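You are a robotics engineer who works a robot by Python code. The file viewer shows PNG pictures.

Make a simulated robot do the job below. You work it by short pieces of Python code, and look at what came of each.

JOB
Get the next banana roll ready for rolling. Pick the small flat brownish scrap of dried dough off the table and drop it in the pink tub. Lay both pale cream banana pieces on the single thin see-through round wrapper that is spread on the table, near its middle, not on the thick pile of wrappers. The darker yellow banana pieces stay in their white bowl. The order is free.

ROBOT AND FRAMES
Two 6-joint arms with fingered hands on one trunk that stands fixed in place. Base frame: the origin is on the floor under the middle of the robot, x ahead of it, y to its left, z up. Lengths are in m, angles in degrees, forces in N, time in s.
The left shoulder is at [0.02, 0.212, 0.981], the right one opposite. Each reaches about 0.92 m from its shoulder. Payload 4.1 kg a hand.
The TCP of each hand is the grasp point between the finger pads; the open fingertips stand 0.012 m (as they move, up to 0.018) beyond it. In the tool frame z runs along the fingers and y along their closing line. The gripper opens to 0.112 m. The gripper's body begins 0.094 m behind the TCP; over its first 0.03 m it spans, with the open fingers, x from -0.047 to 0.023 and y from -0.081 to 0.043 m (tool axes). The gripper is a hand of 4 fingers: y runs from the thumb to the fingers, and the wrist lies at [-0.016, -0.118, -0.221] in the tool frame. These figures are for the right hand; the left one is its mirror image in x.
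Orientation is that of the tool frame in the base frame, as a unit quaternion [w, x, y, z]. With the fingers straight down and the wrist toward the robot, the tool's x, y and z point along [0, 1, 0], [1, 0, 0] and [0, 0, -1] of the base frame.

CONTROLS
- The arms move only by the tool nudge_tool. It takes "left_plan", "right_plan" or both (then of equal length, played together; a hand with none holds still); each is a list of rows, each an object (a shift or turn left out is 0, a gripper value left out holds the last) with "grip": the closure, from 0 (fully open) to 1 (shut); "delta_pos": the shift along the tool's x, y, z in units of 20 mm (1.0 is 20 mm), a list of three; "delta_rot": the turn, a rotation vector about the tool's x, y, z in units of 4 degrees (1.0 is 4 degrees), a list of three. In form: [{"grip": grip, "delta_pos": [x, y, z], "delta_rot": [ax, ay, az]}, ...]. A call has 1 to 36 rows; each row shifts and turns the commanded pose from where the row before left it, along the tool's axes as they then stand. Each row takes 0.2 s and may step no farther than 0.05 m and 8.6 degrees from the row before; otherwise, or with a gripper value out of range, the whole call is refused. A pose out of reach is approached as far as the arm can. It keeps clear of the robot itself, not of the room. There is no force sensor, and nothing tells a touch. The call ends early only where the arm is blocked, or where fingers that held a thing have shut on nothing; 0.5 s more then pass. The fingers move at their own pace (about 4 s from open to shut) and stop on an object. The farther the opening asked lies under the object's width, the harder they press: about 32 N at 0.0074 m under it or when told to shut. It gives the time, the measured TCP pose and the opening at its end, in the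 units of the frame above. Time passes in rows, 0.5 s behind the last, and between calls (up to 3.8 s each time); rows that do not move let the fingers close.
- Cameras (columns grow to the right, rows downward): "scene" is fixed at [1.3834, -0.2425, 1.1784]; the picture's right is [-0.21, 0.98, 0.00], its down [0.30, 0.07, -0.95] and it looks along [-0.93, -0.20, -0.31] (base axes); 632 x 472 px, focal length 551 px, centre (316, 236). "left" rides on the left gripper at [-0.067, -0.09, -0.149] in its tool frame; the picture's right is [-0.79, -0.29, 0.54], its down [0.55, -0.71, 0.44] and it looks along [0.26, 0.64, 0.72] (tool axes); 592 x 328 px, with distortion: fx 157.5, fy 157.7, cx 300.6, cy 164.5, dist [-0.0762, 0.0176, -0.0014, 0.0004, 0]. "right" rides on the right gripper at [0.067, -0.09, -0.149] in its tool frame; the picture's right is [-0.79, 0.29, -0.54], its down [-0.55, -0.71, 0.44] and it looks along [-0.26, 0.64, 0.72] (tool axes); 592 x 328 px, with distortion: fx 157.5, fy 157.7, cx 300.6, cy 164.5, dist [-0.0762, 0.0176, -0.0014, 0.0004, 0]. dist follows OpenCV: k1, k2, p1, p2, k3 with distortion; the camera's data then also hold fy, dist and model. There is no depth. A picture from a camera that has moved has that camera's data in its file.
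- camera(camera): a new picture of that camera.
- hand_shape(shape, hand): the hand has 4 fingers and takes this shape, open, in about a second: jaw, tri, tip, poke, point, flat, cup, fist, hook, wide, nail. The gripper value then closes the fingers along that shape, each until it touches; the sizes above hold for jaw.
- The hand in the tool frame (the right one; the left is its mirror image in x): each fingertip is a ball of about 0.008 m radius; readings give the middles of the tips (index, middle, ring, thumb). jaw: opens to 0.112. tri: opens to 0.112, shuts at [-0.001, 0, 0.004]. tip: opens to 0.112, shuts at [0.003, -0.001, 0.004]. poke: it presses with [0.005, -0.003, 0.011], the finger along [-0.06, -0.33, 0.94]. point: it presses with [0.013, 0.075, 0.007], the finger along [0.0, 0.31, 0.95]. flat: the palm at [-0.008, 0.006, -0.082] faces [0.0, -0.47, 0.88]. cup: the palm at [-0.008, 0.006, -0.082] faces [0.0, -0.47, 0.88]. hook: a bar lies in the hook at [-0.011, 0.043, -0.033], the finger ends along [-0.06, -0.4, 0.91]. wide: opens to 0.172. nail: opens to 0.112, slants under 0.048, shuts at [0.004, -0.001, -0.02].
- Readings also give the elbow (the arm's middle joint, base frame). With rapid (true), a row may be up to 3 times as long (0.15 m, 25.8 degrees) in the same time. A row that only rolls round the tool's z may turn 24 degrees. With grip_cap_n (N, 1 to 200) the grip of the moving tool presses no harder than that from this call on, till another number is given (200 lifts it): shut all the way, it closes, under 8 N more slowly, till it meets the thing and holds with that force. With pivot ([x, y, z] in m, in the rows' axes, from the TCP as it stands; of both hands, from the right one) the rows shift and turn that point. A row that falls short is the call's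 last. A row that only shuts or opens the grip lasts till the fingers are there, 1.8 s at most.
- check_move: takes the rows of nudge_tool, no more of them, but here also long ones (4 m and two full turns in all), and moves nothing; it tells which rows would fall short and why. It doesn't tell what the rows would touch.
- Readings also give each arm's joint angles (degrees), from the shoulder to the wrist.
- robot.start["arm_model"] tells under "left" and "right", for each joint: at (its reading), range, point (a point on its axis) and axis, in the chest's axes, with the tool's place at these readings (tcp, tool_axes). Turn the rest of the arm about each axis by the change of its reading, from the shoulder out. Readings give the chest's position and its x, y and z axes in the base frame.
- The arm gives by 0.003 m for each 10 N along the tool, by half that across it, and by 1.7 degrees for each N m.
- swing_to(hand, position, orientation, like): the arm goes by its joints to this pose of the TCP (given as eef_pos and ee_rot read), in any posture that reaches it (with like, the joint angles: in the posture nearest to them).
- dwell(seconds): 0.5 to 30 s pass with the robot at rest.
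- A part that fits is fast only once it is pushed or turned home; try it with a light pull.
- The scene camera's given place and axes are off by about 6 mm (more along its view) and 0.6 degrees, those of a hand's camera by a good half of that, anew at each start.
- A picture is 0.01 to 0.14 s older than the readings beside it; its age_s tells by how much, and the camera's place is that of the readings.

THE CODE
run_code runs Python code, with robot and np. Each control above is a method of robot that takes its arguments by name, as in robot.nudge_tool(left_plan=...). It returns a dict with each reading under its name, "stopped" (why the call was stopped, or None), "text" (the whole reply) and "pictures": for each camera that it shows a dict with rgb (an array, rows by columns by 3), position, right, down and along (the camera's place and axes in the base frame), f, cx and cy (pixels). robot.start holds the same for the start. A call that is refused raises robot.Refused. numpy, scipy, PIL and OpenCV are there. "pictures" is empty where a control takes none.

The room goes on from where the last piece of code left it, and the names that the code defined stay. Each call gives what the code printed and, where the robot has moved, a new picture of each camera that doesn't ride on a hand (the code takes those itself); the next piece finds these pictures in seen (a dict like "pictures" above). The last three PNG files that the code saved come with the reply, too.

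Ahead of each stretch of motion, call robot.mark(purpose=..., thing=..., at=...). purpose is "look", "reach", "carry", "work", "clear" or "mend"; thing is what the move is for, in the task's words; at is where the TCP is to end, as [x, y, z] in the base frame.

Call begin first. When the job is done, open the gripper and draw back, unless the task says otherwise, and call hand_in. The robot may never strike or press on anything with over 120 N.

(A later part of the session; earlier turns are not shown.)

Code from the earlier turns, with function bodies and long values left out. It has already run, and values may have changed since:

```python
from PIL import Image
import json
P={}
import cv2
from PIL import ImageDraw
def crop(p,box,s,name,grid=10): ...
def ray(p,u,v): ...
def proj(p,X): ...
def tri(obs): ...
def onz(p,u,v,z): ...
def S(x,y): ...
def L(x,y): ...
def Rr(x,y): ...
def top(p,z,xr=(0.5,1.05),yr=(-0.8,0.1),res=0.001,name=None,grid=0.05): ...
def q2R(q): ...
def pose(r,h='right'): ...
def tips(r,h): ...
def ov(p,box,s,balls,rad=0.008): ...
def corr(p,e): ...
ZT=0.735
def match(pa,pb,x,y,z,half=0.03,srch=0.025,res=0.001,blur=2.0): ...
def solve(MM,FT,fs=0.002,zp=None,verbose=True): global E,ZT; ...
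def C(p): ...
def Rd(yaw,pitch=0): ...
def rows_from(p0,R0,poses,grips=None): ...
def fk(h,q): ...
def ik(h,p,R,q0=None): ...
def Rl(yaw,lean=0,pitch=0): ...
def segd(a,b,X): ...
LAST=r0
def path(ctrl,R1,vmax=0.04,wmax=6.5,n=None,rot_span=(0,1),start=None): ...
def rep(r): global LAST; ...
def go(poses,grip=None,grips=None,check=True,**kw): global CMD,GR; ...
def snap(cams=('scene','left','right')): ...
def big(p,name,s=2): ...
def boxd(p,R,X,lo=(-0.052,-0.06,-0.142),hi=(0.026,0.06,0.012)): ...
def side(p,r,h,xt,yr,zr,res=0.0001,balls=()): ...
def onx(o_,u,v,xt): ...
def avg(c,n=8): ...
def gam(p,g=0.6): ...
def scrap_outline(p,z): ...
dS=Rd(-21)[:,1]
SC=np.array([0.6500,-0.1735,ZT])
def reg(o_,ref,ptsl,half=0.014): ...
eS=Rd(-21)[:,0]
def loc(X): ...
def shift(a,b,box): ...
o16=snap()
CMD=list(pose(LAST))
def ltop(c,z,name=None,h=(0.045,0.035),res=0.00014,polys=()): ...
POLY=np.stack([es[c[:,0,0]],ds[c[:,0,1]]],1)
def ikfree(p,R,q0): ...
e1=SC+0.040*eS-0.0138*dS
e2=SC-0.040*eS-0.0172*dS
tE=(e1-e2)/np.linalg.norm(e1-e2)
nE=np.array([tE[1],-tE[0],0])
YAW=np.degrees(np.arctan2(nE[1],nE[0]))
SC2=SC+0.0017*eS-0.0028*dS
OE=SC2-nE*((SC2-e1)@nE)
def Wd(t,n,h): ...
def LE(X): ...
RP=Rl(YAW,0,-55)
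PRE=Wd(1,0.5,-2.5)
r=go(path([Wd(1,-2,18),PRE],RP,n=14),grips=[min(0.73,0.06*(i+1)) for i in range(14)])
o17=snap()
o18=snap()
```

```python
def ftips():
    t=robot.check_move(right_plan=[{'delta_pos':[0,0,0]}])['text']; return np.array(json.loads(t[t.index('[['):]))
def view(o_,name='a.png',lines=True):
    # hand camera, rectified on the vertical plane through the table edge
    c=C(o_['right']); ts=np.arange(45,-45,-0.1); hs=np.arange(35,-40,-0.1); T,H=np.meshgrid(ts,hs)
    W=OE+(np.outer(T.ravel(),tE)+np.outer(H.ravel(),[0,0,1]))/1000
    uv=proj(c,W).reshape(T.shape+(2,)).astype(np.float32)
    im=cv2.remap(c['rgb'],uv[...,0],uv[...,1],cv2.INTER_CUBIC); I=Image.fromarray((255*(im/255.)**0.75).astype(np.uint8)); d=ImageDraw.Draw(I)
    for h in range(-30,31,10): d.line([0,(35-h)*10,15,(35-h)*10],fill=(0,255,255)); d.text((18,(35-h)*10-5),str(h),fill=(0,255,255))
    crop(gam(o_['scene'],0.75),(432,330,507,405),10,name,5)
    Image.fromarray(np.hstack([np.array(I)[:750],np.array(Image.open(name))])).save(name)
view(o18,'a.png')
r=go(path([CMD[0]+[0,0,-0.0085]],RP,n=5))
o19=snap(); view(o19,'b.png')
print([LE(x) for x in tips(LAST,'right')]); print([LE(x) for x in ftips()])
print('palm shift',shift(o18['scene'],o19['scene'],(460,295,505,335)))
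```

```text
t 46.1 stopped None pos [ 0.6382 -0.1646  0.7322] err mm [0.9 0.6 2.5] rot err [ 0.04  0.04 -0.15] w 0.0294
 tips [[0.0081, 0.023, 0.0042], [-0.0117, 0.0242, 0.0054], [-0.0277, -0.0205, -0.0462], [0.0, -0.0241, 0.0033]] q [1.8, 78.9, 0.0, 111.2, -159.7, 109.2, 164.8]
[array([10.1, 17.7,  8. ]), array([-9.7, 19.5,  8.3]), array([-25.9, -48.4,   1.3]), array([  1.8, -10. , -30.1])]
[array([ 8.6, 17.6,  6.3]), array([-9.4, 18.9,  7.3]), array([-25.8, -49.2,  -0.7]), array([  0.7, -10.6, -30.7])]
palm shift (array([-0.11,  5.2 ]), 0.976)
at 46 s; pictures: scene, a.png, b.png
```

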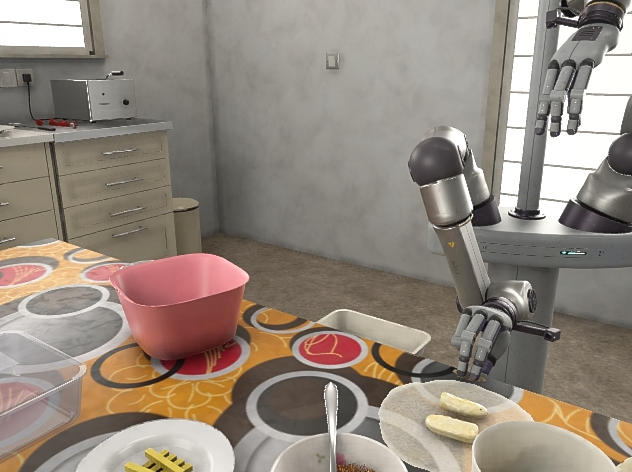

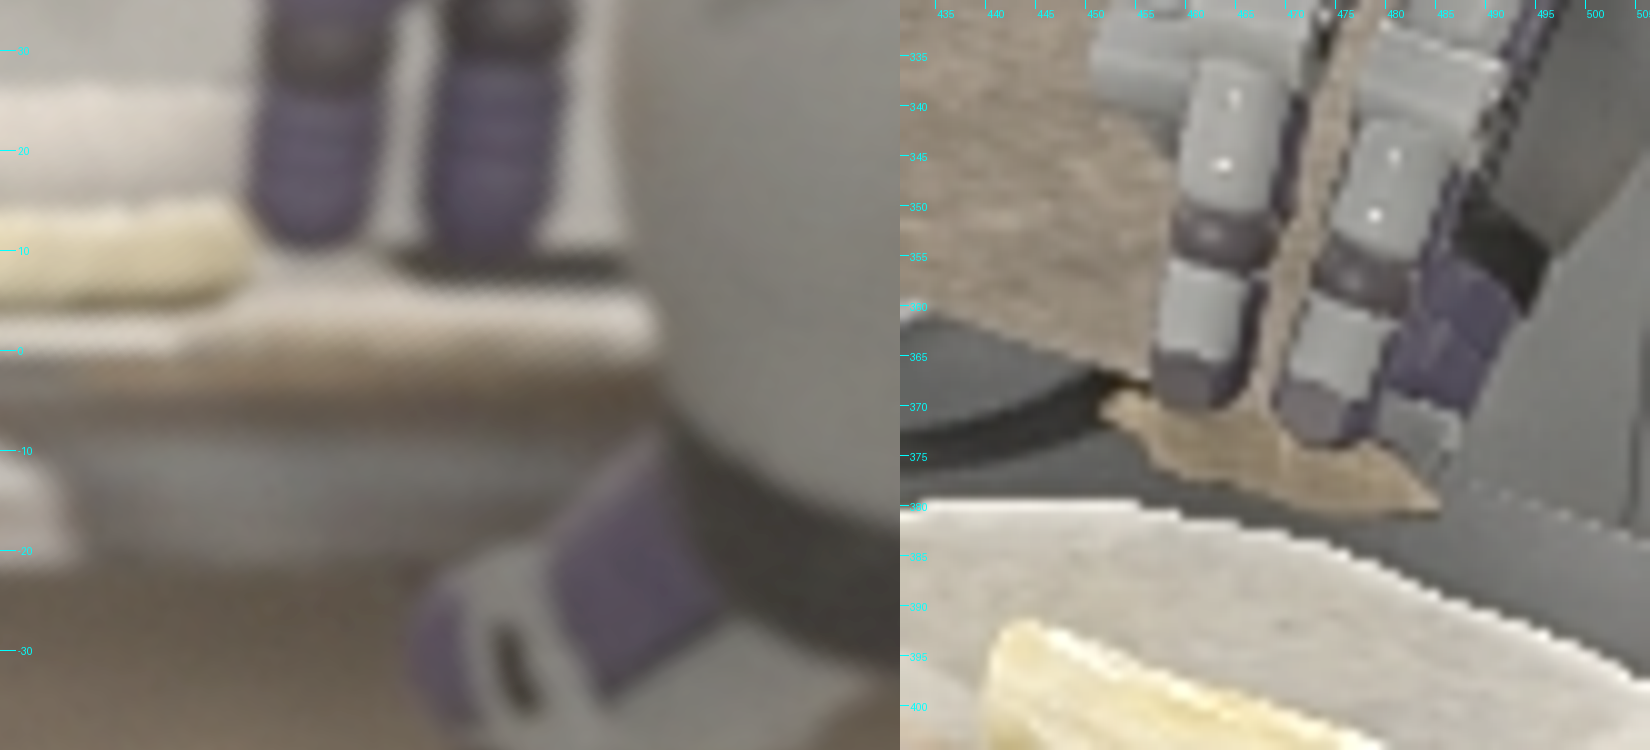

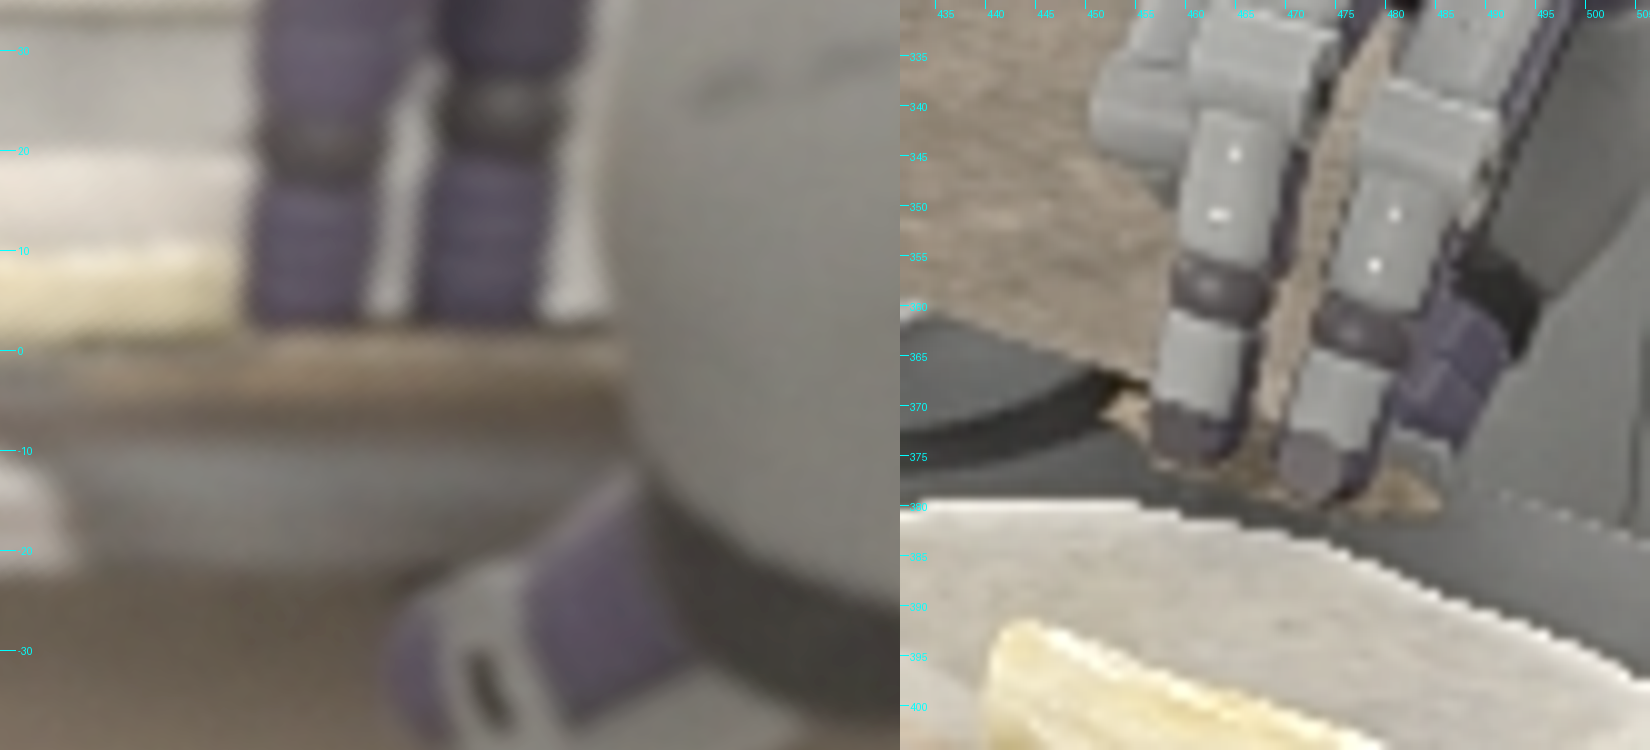

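```python
r=go(path([CMD[0]+[0,0,-0.002]],RP,n=1))
o20=snap(); view(o20,'b.png')
print([LE(x) for x in tips(LAST,'right')])
print('palm shift',shift(o19['scene'],o20['scene'],(460,300,505,340)),'idx',shift(o19['scene'],o20['scene'],(471,352,483,376)),'mid',shift(o19['scene'],o20['scene'],(458,348,469,372)))
print('hand: idx',shift(o19['right'],o20['right'],(300,150,320,170)))
```

```text
t 46.7 stopped None pos [ 0.637  -0.1648  0.7304] err mm [-0.3  0.4  2.7] rot err [-0.09  0.28 -0.2 ] w 0.031
 tips [[0.0077, 0.0235, 0.0049], [-0.0113, 0.0243, 0.004], [-0.0277, -0.0205, -0.0462], [0.0, -0.0241, 0.0033]] q [2.0, 79.0, 0.0, 111.1, -159.9, 109.3, 164.8]
[array([ 9. , 17.5,  6.2]), array([-10. ,  17.4,   7.4]), array([-26.8, -49.4,  -0.6]), array([  1.2, -11. , -31.9])]
palm shift (array([-0.5 ,  0.43]), 0.965) idx (array([-0.47,  0.31]), 0.954) mid (array([-0.48,  0.07]), 0.98)
hand: idx (array([-0.04, -0.15]), 0.998)
at 47 s; pictures: scene, b.png
```

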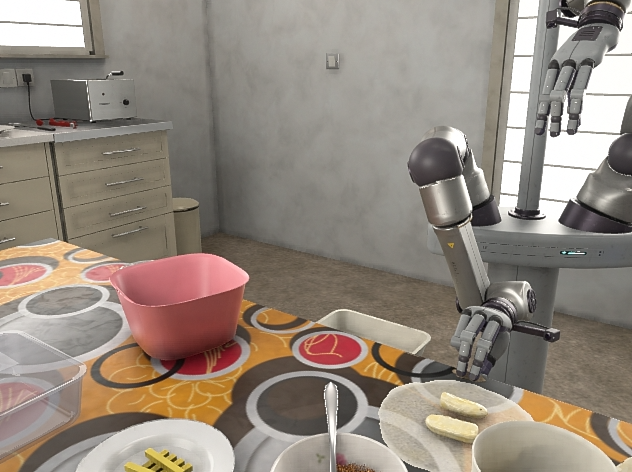

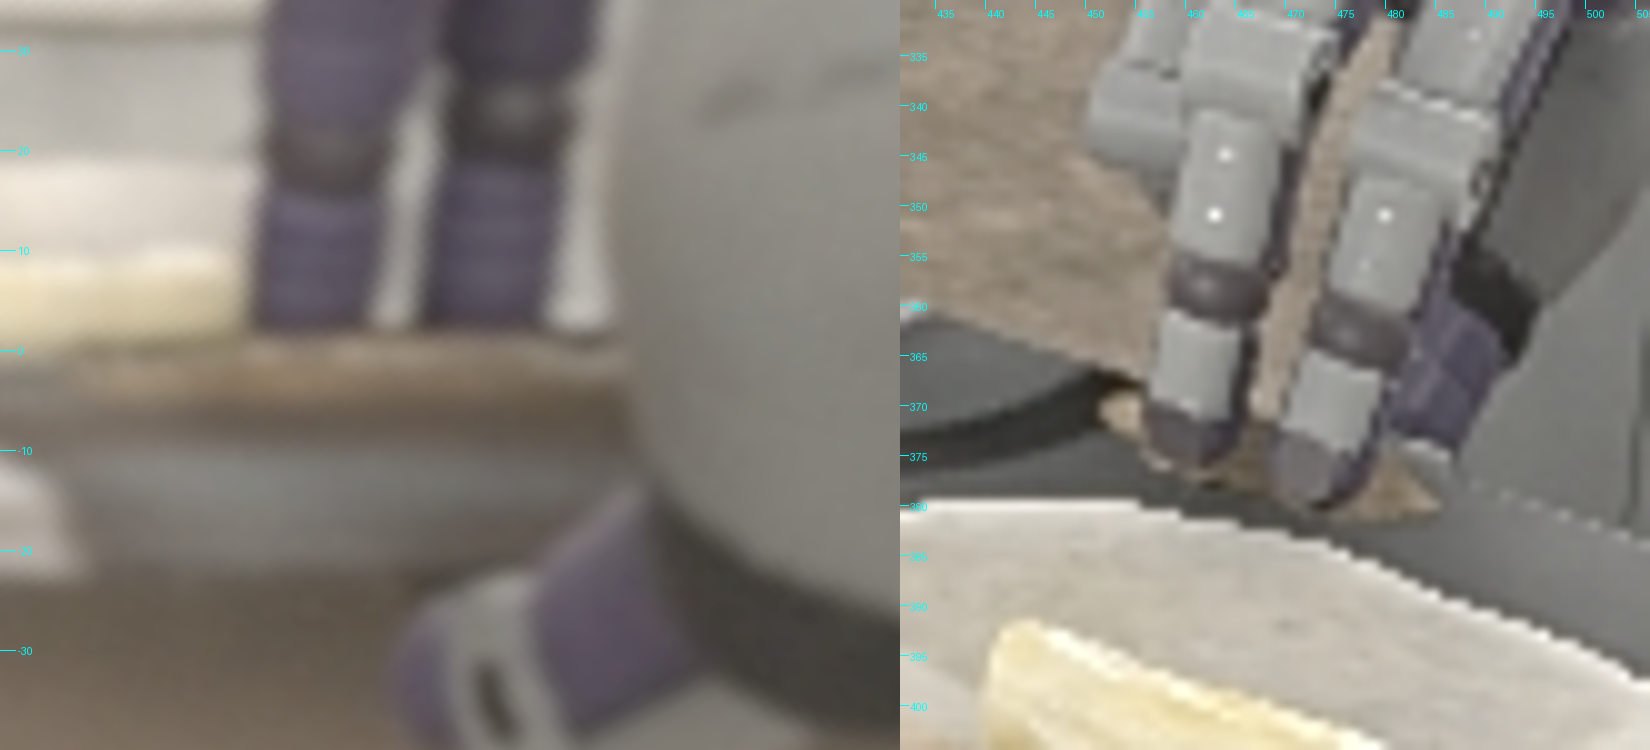

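```python
r=go(path([CMD[0]-0.008*nE],RP,n=5))
o21=snap(); view(o21,'b.png')
print([LE(x) for x in tips(LAST,'right')])
print('pred px for 8 mm',proj(C(o21['scene']),Wd(0,10,7))-proj(C(o21['scene']),Wd(0,18,7)))
A=[ltop(C(o_['scene']),ZT+0.001,n) for o_,n in [(o20,'before'),(o21,'after')]]
Image.fromarray(np.hstack(A)).save('a.png')
```

```text
t 48.0 stopped None pos [ 0.631  -0.1628  0.7308] err mm [ 1.1 -0.8  3.1] rot err [-0.15  0.09 -0.19] w 0.0305
 tips [[0.0081, 0.0228, 0.0043], [-0.0107, 0.023, 0.0051], [-0.0277, -0.0205, -0.0462], [0.0, -0.0241, 0.0033]] q [1.5, 79.1, 0.0, 112.4, -159.2, 110.7, 165.4]
[array([ 8.9, 10.3,  6.4]), array([-9.9, 11.2,  6.1]), array([-27.2, -55.7,  -0.2]), array([  0.6, -17.3, -31.5])]
pred px for 8 mm [[ 1.9608493  -2.38268524]]
at 48 s; pictures: scene, b.png, a.png
```

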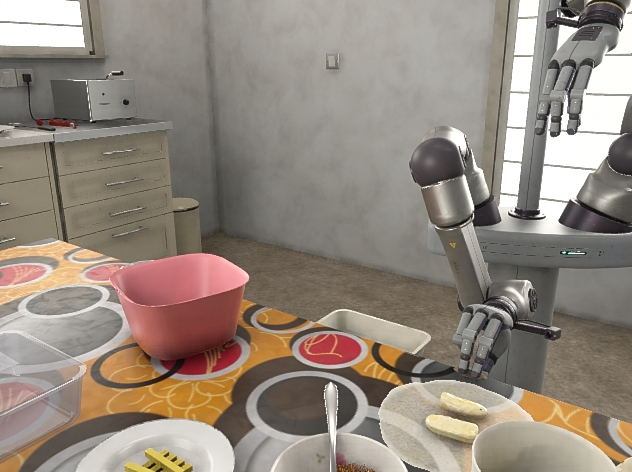

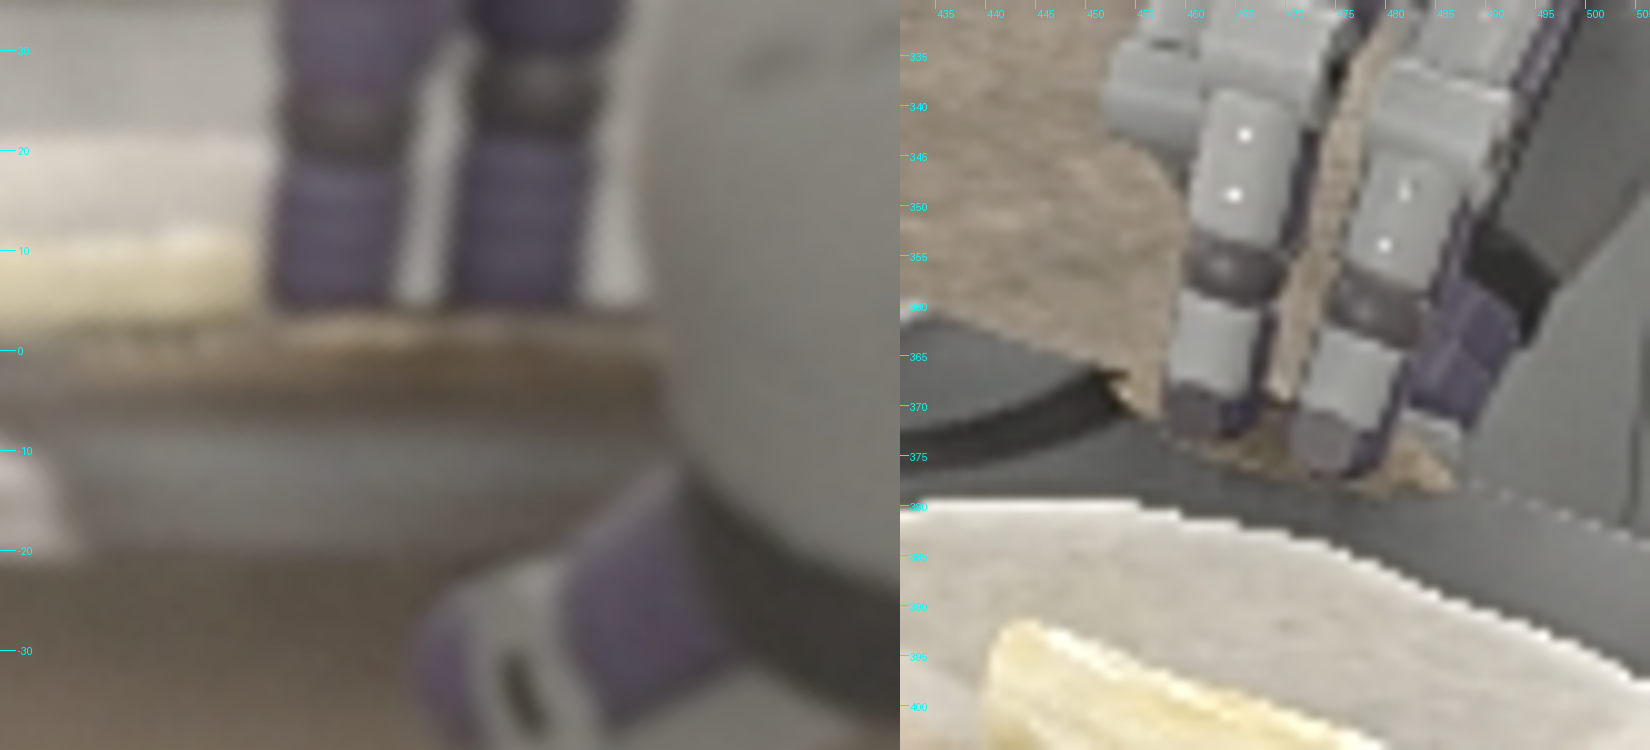

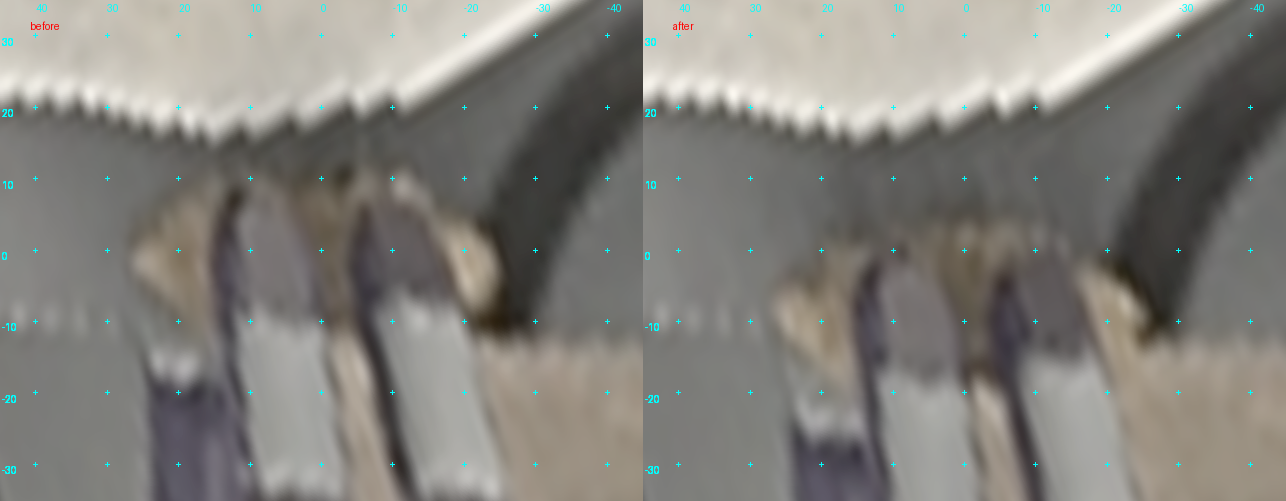

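```python
p=CMD[0]
gs=[0.73+0.029*i for i in range(1,6)]; gs.append(gs[-1])
hs=[0.6,1.9,3.2,4.6,5.9,6.6]
r=go([(p+[0,0,h/1000],RP) for h in hs],grips=gs)
o22=snap(); view(o22,'b.png')
print([LE(x) for x in tips(LAST,'right')]); print([LE(x) for x in ftips()])
A=[ltop(C(o_['scene']),ZT+0.001,n) for o_,n in [(o21,'before'),(o22,'after')]]
Image.fromarray(np.hstack(A)).save('a.png')
```

```text
t 49.7 stopped None pos [ 0.63   -0.1626  0.7356] err mm [ 0.1 -0.6  1.3] rot err [-0.04  0.19 -0.25] w 0.0218
 tips [[0.0077, 0.0181, 0.0038], [-0.0108, 0.0183, 0.0042], [-0.027, -0.0232, -0.0521], [0.0015, -0.0146, 0.0015]] q [1.1, 78.3, 0.0, 113.1, -158.7, 110.4, 165.4]
[array([8.3, 6.2, 7.6]), array([-10.2,   6.8,   7.6]), array([-26.8, -63. ,   5.8]), array([  1.9, -14.3, -17.9])]
[array([9.2, 6.4, 6.3]), array([-9.6,  5.9,  6.3]), array([-26. , -62.2,   5.3]), array([  2.2, -12.3, -16.7])]
at 50 s; pictures: scene, b.png, a.png
```

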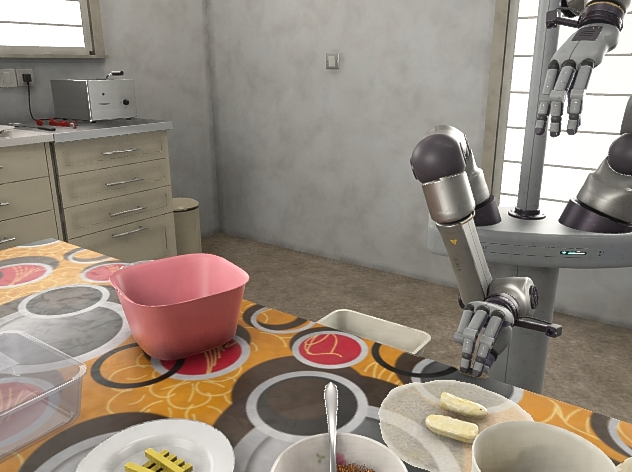

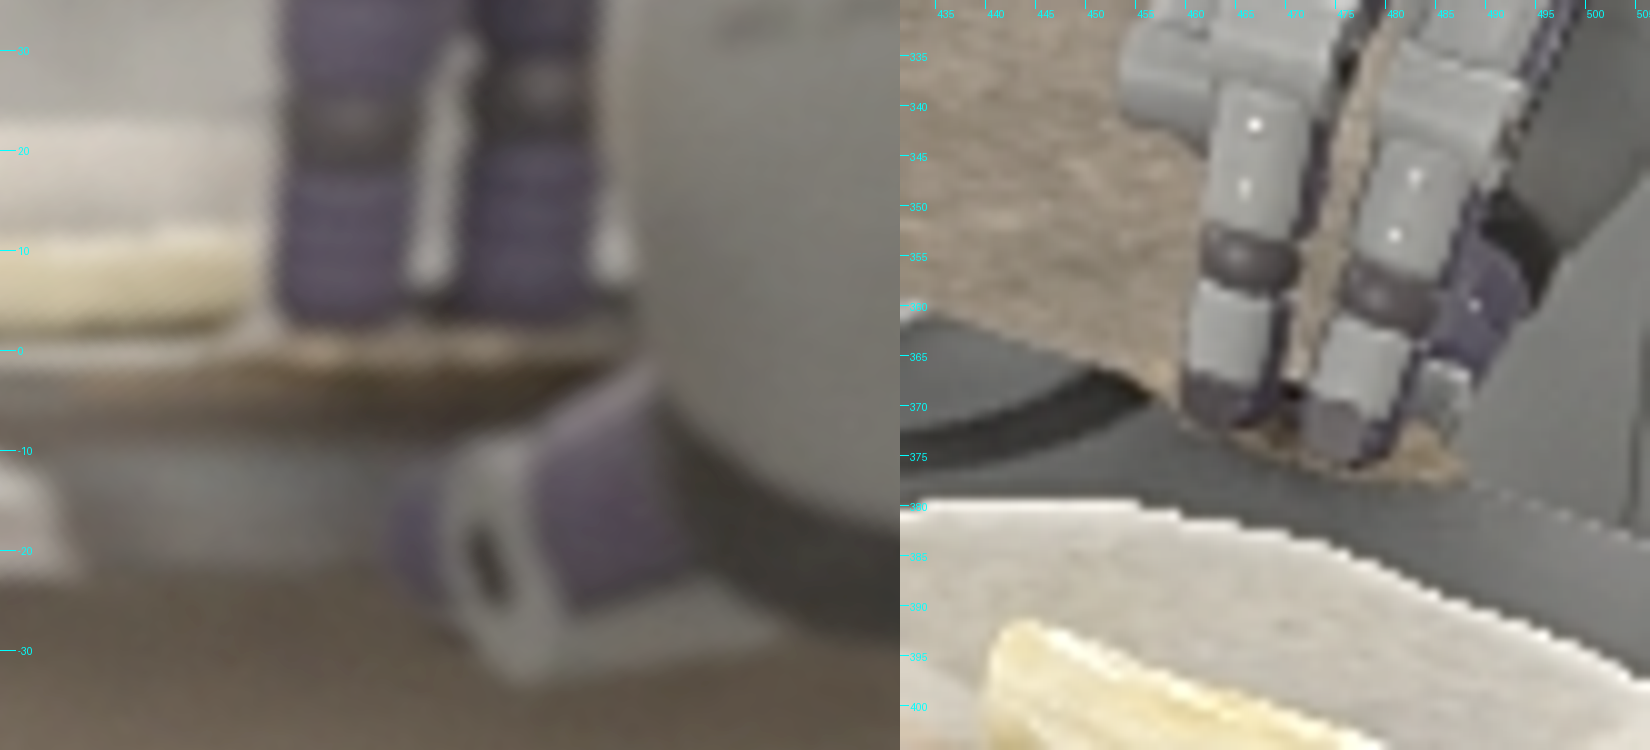

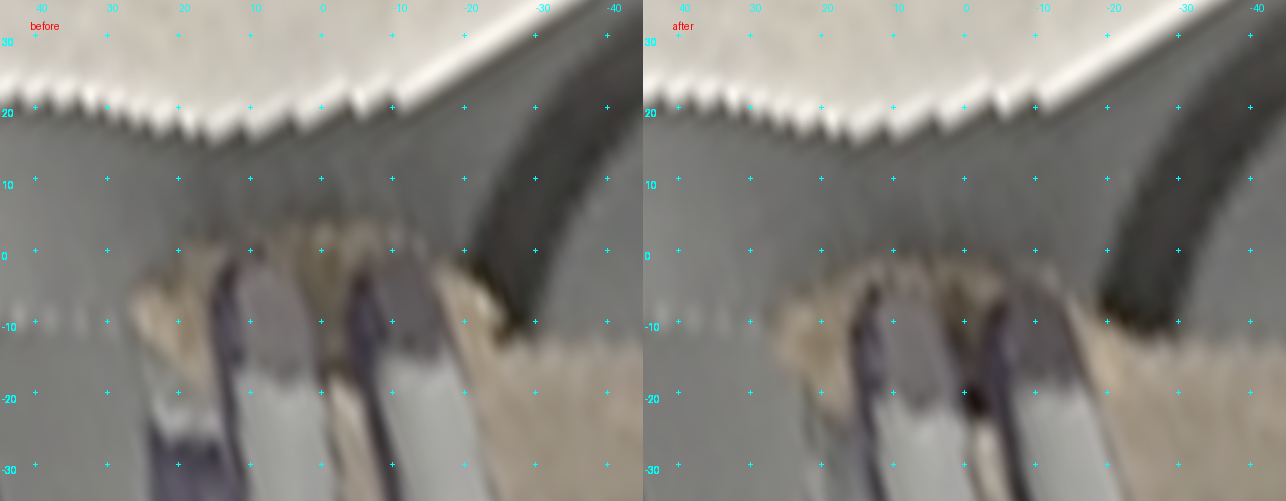

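```python
o23=snap(); o23['scene']=avg('scene',6); o23['right']=avg('right',6)
def polyat(e,d,a):
    a=np.radians(a); R2=np.array([[np.cos(a),-np.sin(a)],[np.sin(a),np.cos(a)]]); return POLY@R2.T+np.array([e,d])/1000
def ovp(p,box,s,polys,h=0.001,g=0.7):
    c=C(p); im=Image.fromarray(gam(p,g)['rgb']).crop(box); im=im.resize((im.width*s,im.height*s),Image.BICUBIC); d=ImageDraw.Draw(im)
    for pl in polys:
        W=np.array([SC[0],SC[1],ZT+h])+np.outer(pl[:,0],eS)+np.outer(pl[:,1],dS); uv=(proj(c,W)-box[:2]+.5)*s
        d.line([tuple(q) for q in list(uv)+[uv[0]]],fill=(0,255,0))
    return np.array(im)
bx=(446,358,494,386)
A=[ovp(o16['scene'],bx,15,[polyat(1.7,-2.8,-4)]),ovp(o21['scene'],bx,15,[polyat(1.7,-10,-4)]),ovp(o23['scene'],bx,15,[]),ovp(o23['scene'],bx,15,[polyat(2,-14.5,1)])]
Image.fromarray(np.vstack([np.hstack(A[:2]),np.hstack(A[2:])])).save('a.png')
view(o23,'b.png')
print([LE(x) for x in ftips()], LE(CMD[0]))
bx=(270,165,330,225)
Image.fromarray(np.hstack([ovp(o21['right'],bx,12,[polyat(1.7,-10,-4)]),ovp(o23['right'],bx,12,[polyat(2,-14.5,1)])])).save('c.png')
```

```text
[array([9.2, 6.4, 6.3]), array([-9.6,  5.9,  6.3]), array([-26. , -62.2,   5.3]), array([  2.2, -12.3, -16.7])] [ 1.  -7.5 -6.4]
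at 50 s; pictures: scene, a.png, b.png, c.png
```

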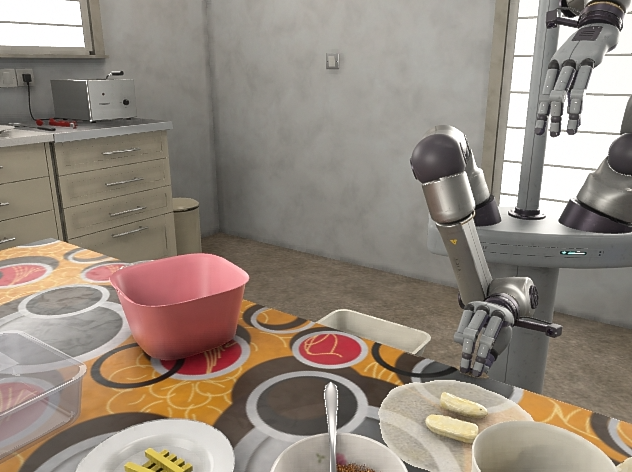

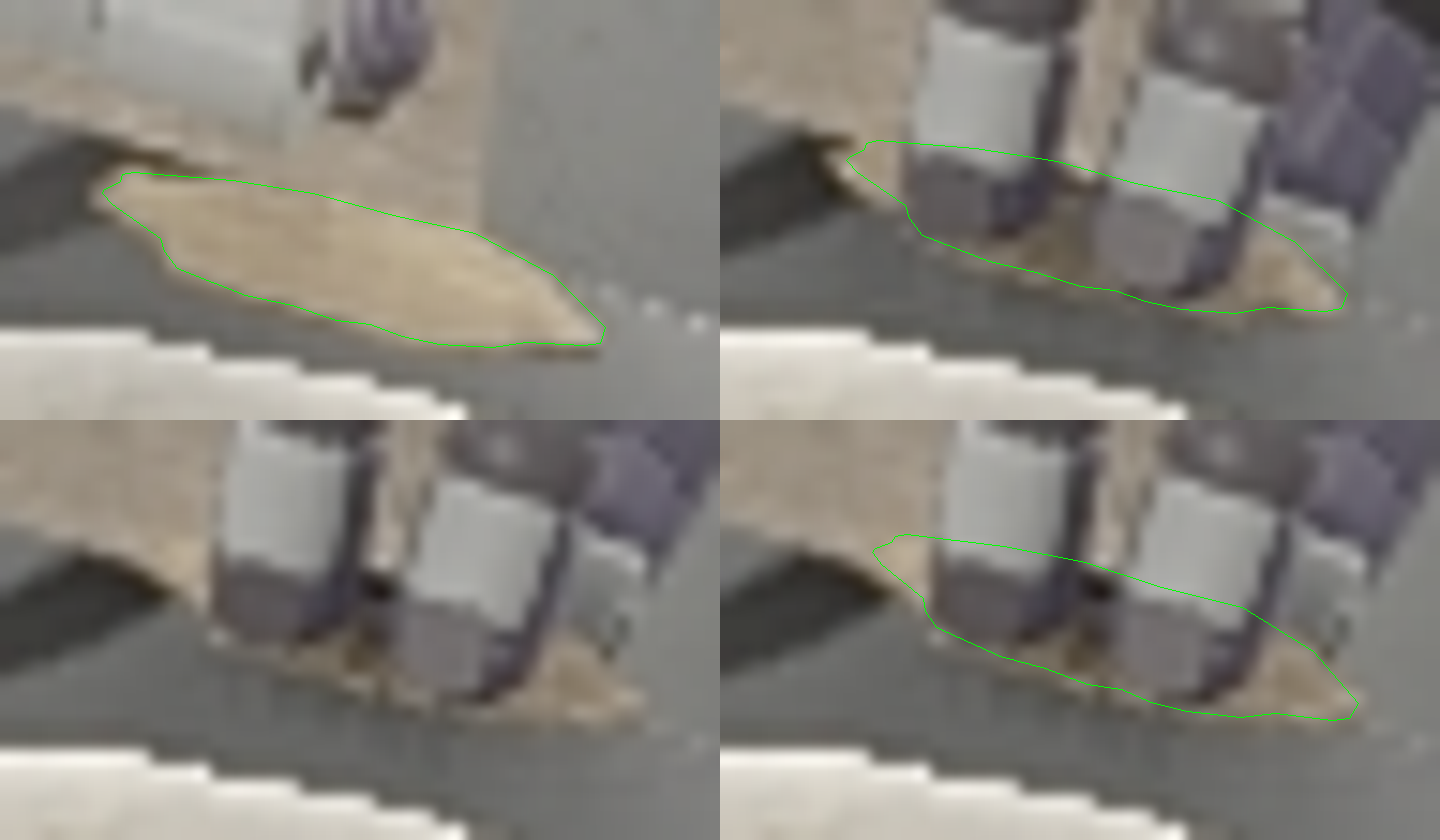

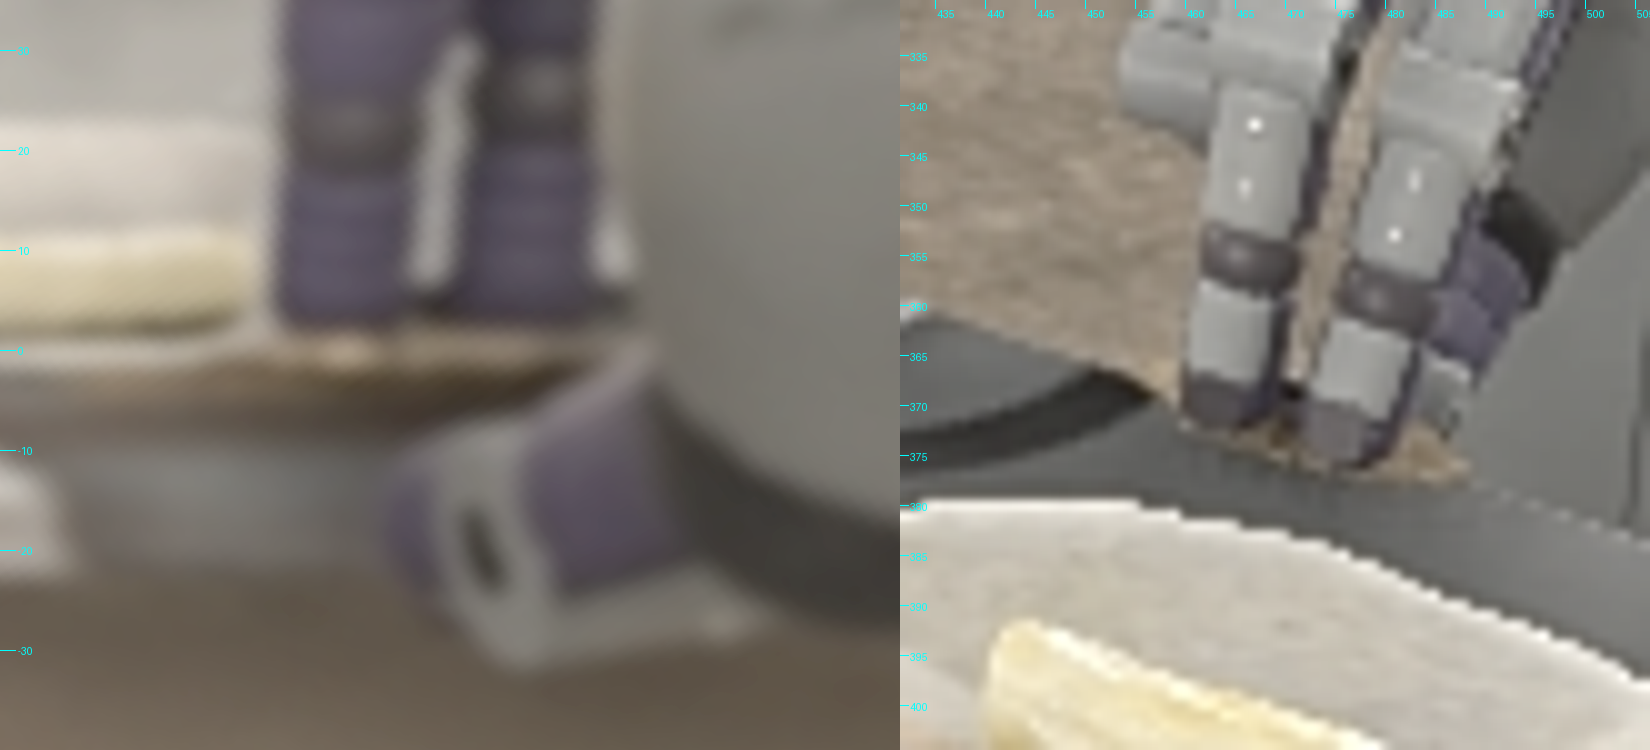

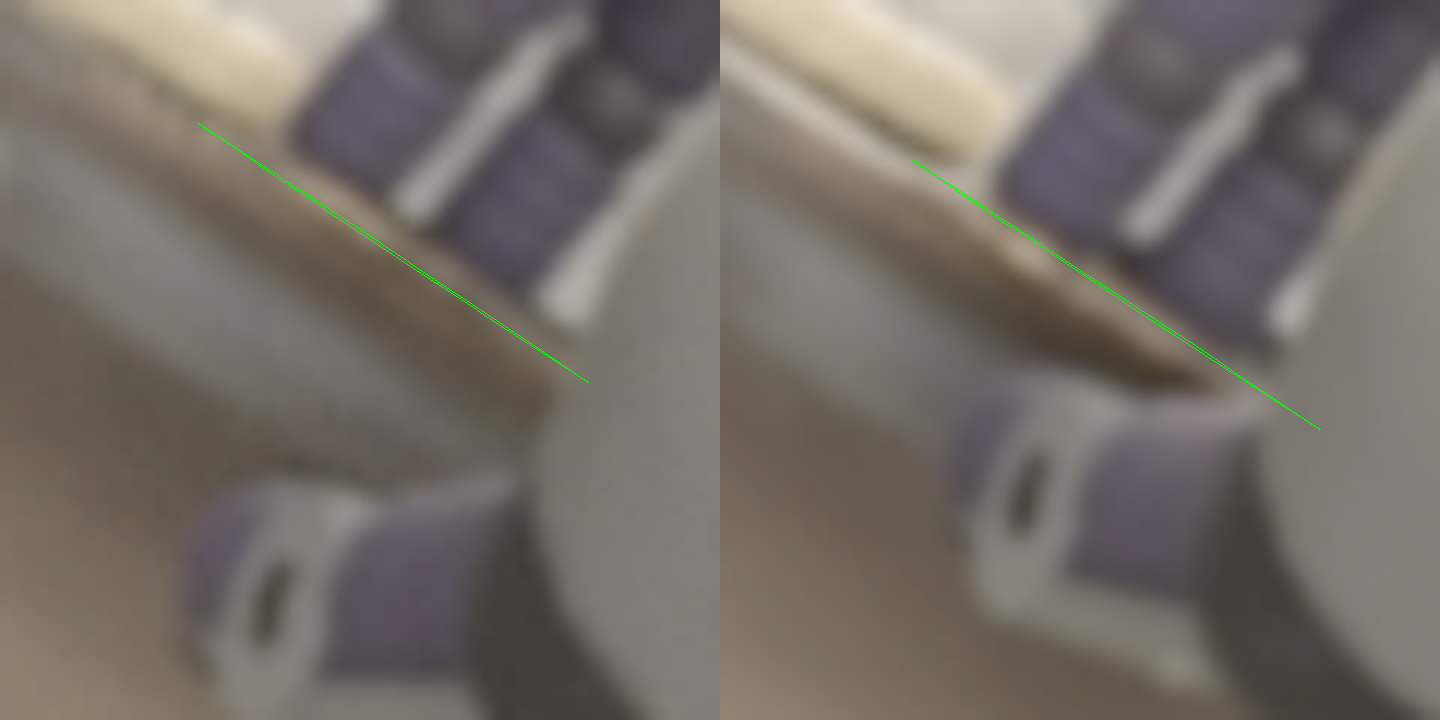

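```python
p=CMD[0]
hs=[0.3,0.8,1.4,2.0,2.6,3.0]
r=go([(p+[0,0,h/1000]-nE*0.0002*h,RP) for h in hs],grips=[1.0]*6,grip_cap_n=5)
o24=snap(); view(o24,'b.png')
print([LE(x) for x in tips(LAST,'right')]); print([LE(x) for x in ftips()])
crop(gam(o24['right'],0.7),(270,160,335,225),12,'c.png')
```

```text
t 53.8 stopped None pos [ 0.6304 -0.1613  0.7384] err mm [1.  0.5 1.1] rot err [-0.04  0.19 -0.25] w 0.0119
 tips [[0.0063, 0.0127, 0.0035], [-0.0112, 0.0134, 0.004], [-0.0274, -0.0239, -0.0614], [-0.0003, -0.0096, 0.0014]] q [0.9, 77.9, 0.0, 113.4, -158.6, 110.2, 165.4]
[array([8.2, 2.8, 6.1]), array([-9.3,  3.7,  6.5]), array([-25.9, -71.2,  13.4]), array([  1.5, -11.7, -10.9])]
[array([8. , 3.7, 6.3]), array([-9.4,  3.6,  6.3]), array([-25.5, -71.1,  13.3]), array([  0.7, -10.6, -10.7])]
at 54 s; pictures: scene, b.png, c.png
```

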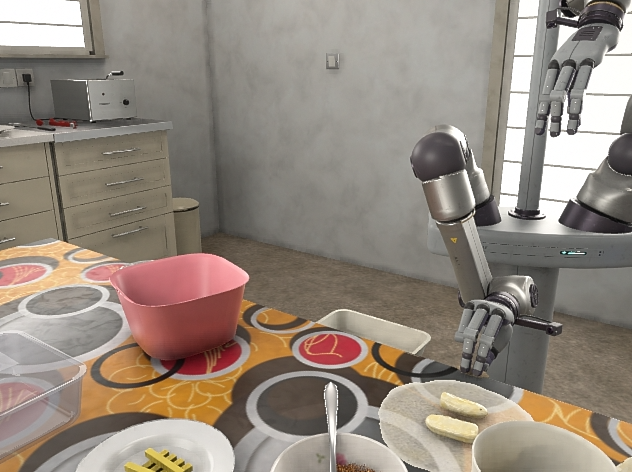

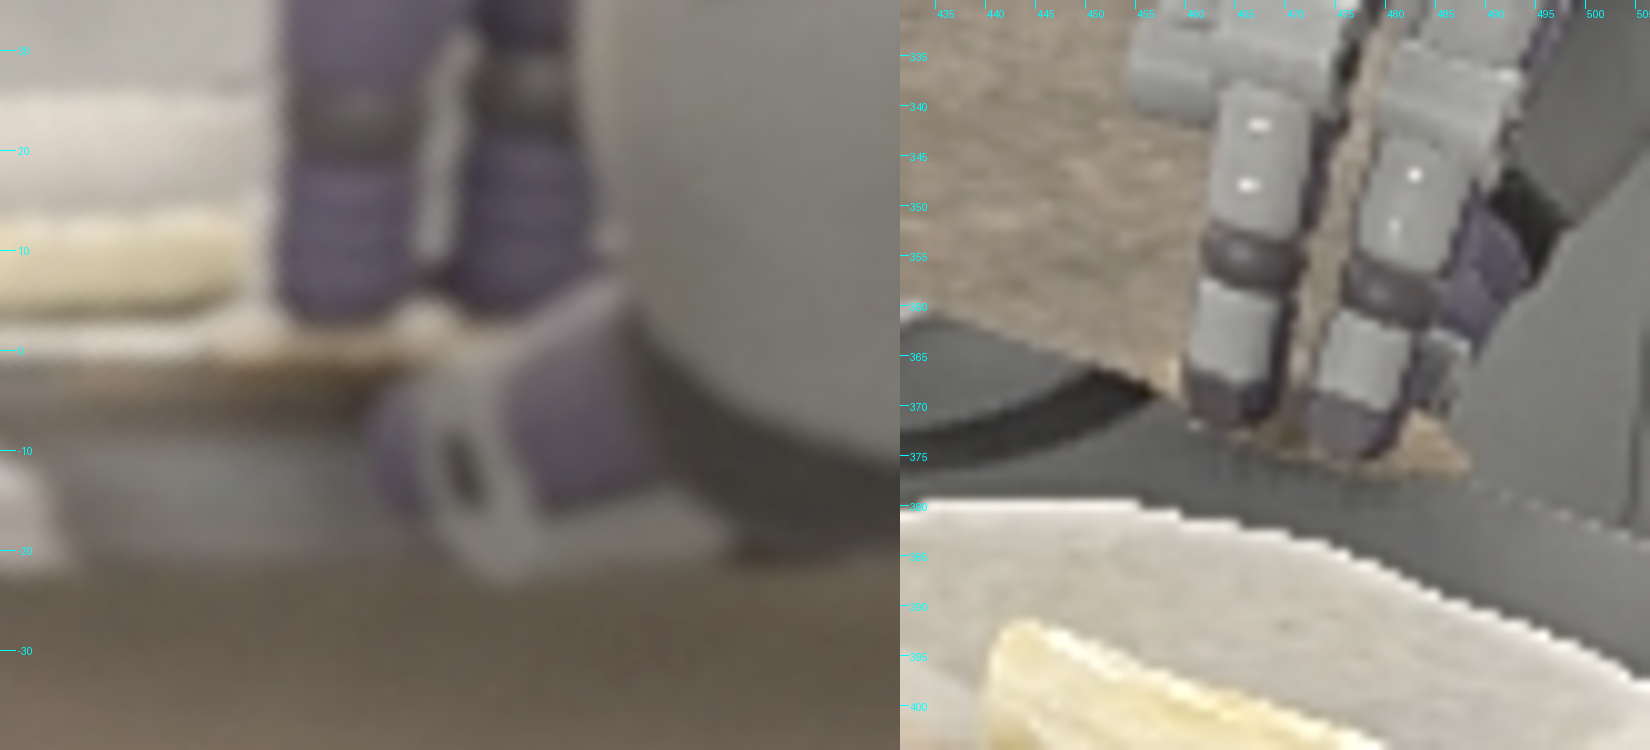

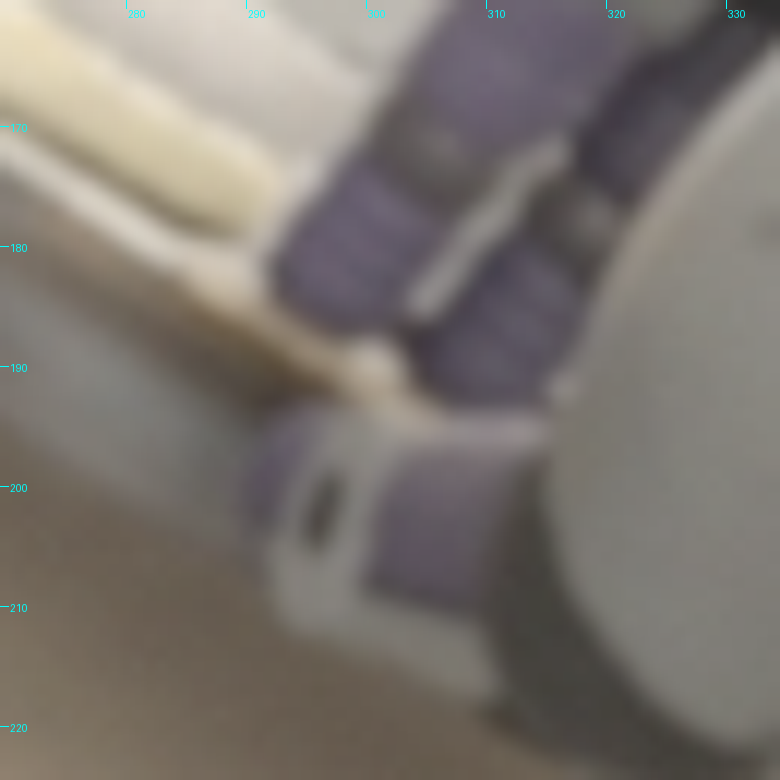

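```python
p=CMD[0]
hs=[1,2,3,4,5,6,7]
r=go([(p+[0,0,h/1000]+nE*0.00015*h,RP) for h in hs])
o25=snap(); view(o25,'b.png')
print([LE(x) for x in tips(LAST,'right')]); print([LE(x) for x in ftips()])
crop(gam(o25['right'],0.7),(270,160,335,225),12,'c.png')
```

```text
t 55.7 stopped None pos [ 0.6296 -0.1616  0.745 ] err mm [-0.7  0.6  0.7] rot err [ 0.06  0.08 -0.24] w 0.0071
 tips [[0.0067, 0.0114, 0.0035], [-0.0108, 0.0101, 0.0033], [-0.0274, -0.0239, -0.0614], [0.0001, -0.0064, 0.002]] q [0.6, 77.0, 0.0, 114.3, -158.2, 110.1, 165.5]
[array([ 8. ,  1.4, 11.7]), array([-9.5,  0.6, 10.7]), array([-26.4, -71.9,  20.1]), array([  1.3, -10. ,  -2. ])]
[array([ 7.6,  2.8, 11.3]), array([-10.2,   1.8,  11.3]), array([-26. , -69.8,  20.3]), array([ 1.5, -8.8, -1.7])]
at 56 s; pictures: scene, b.png, c.png
```

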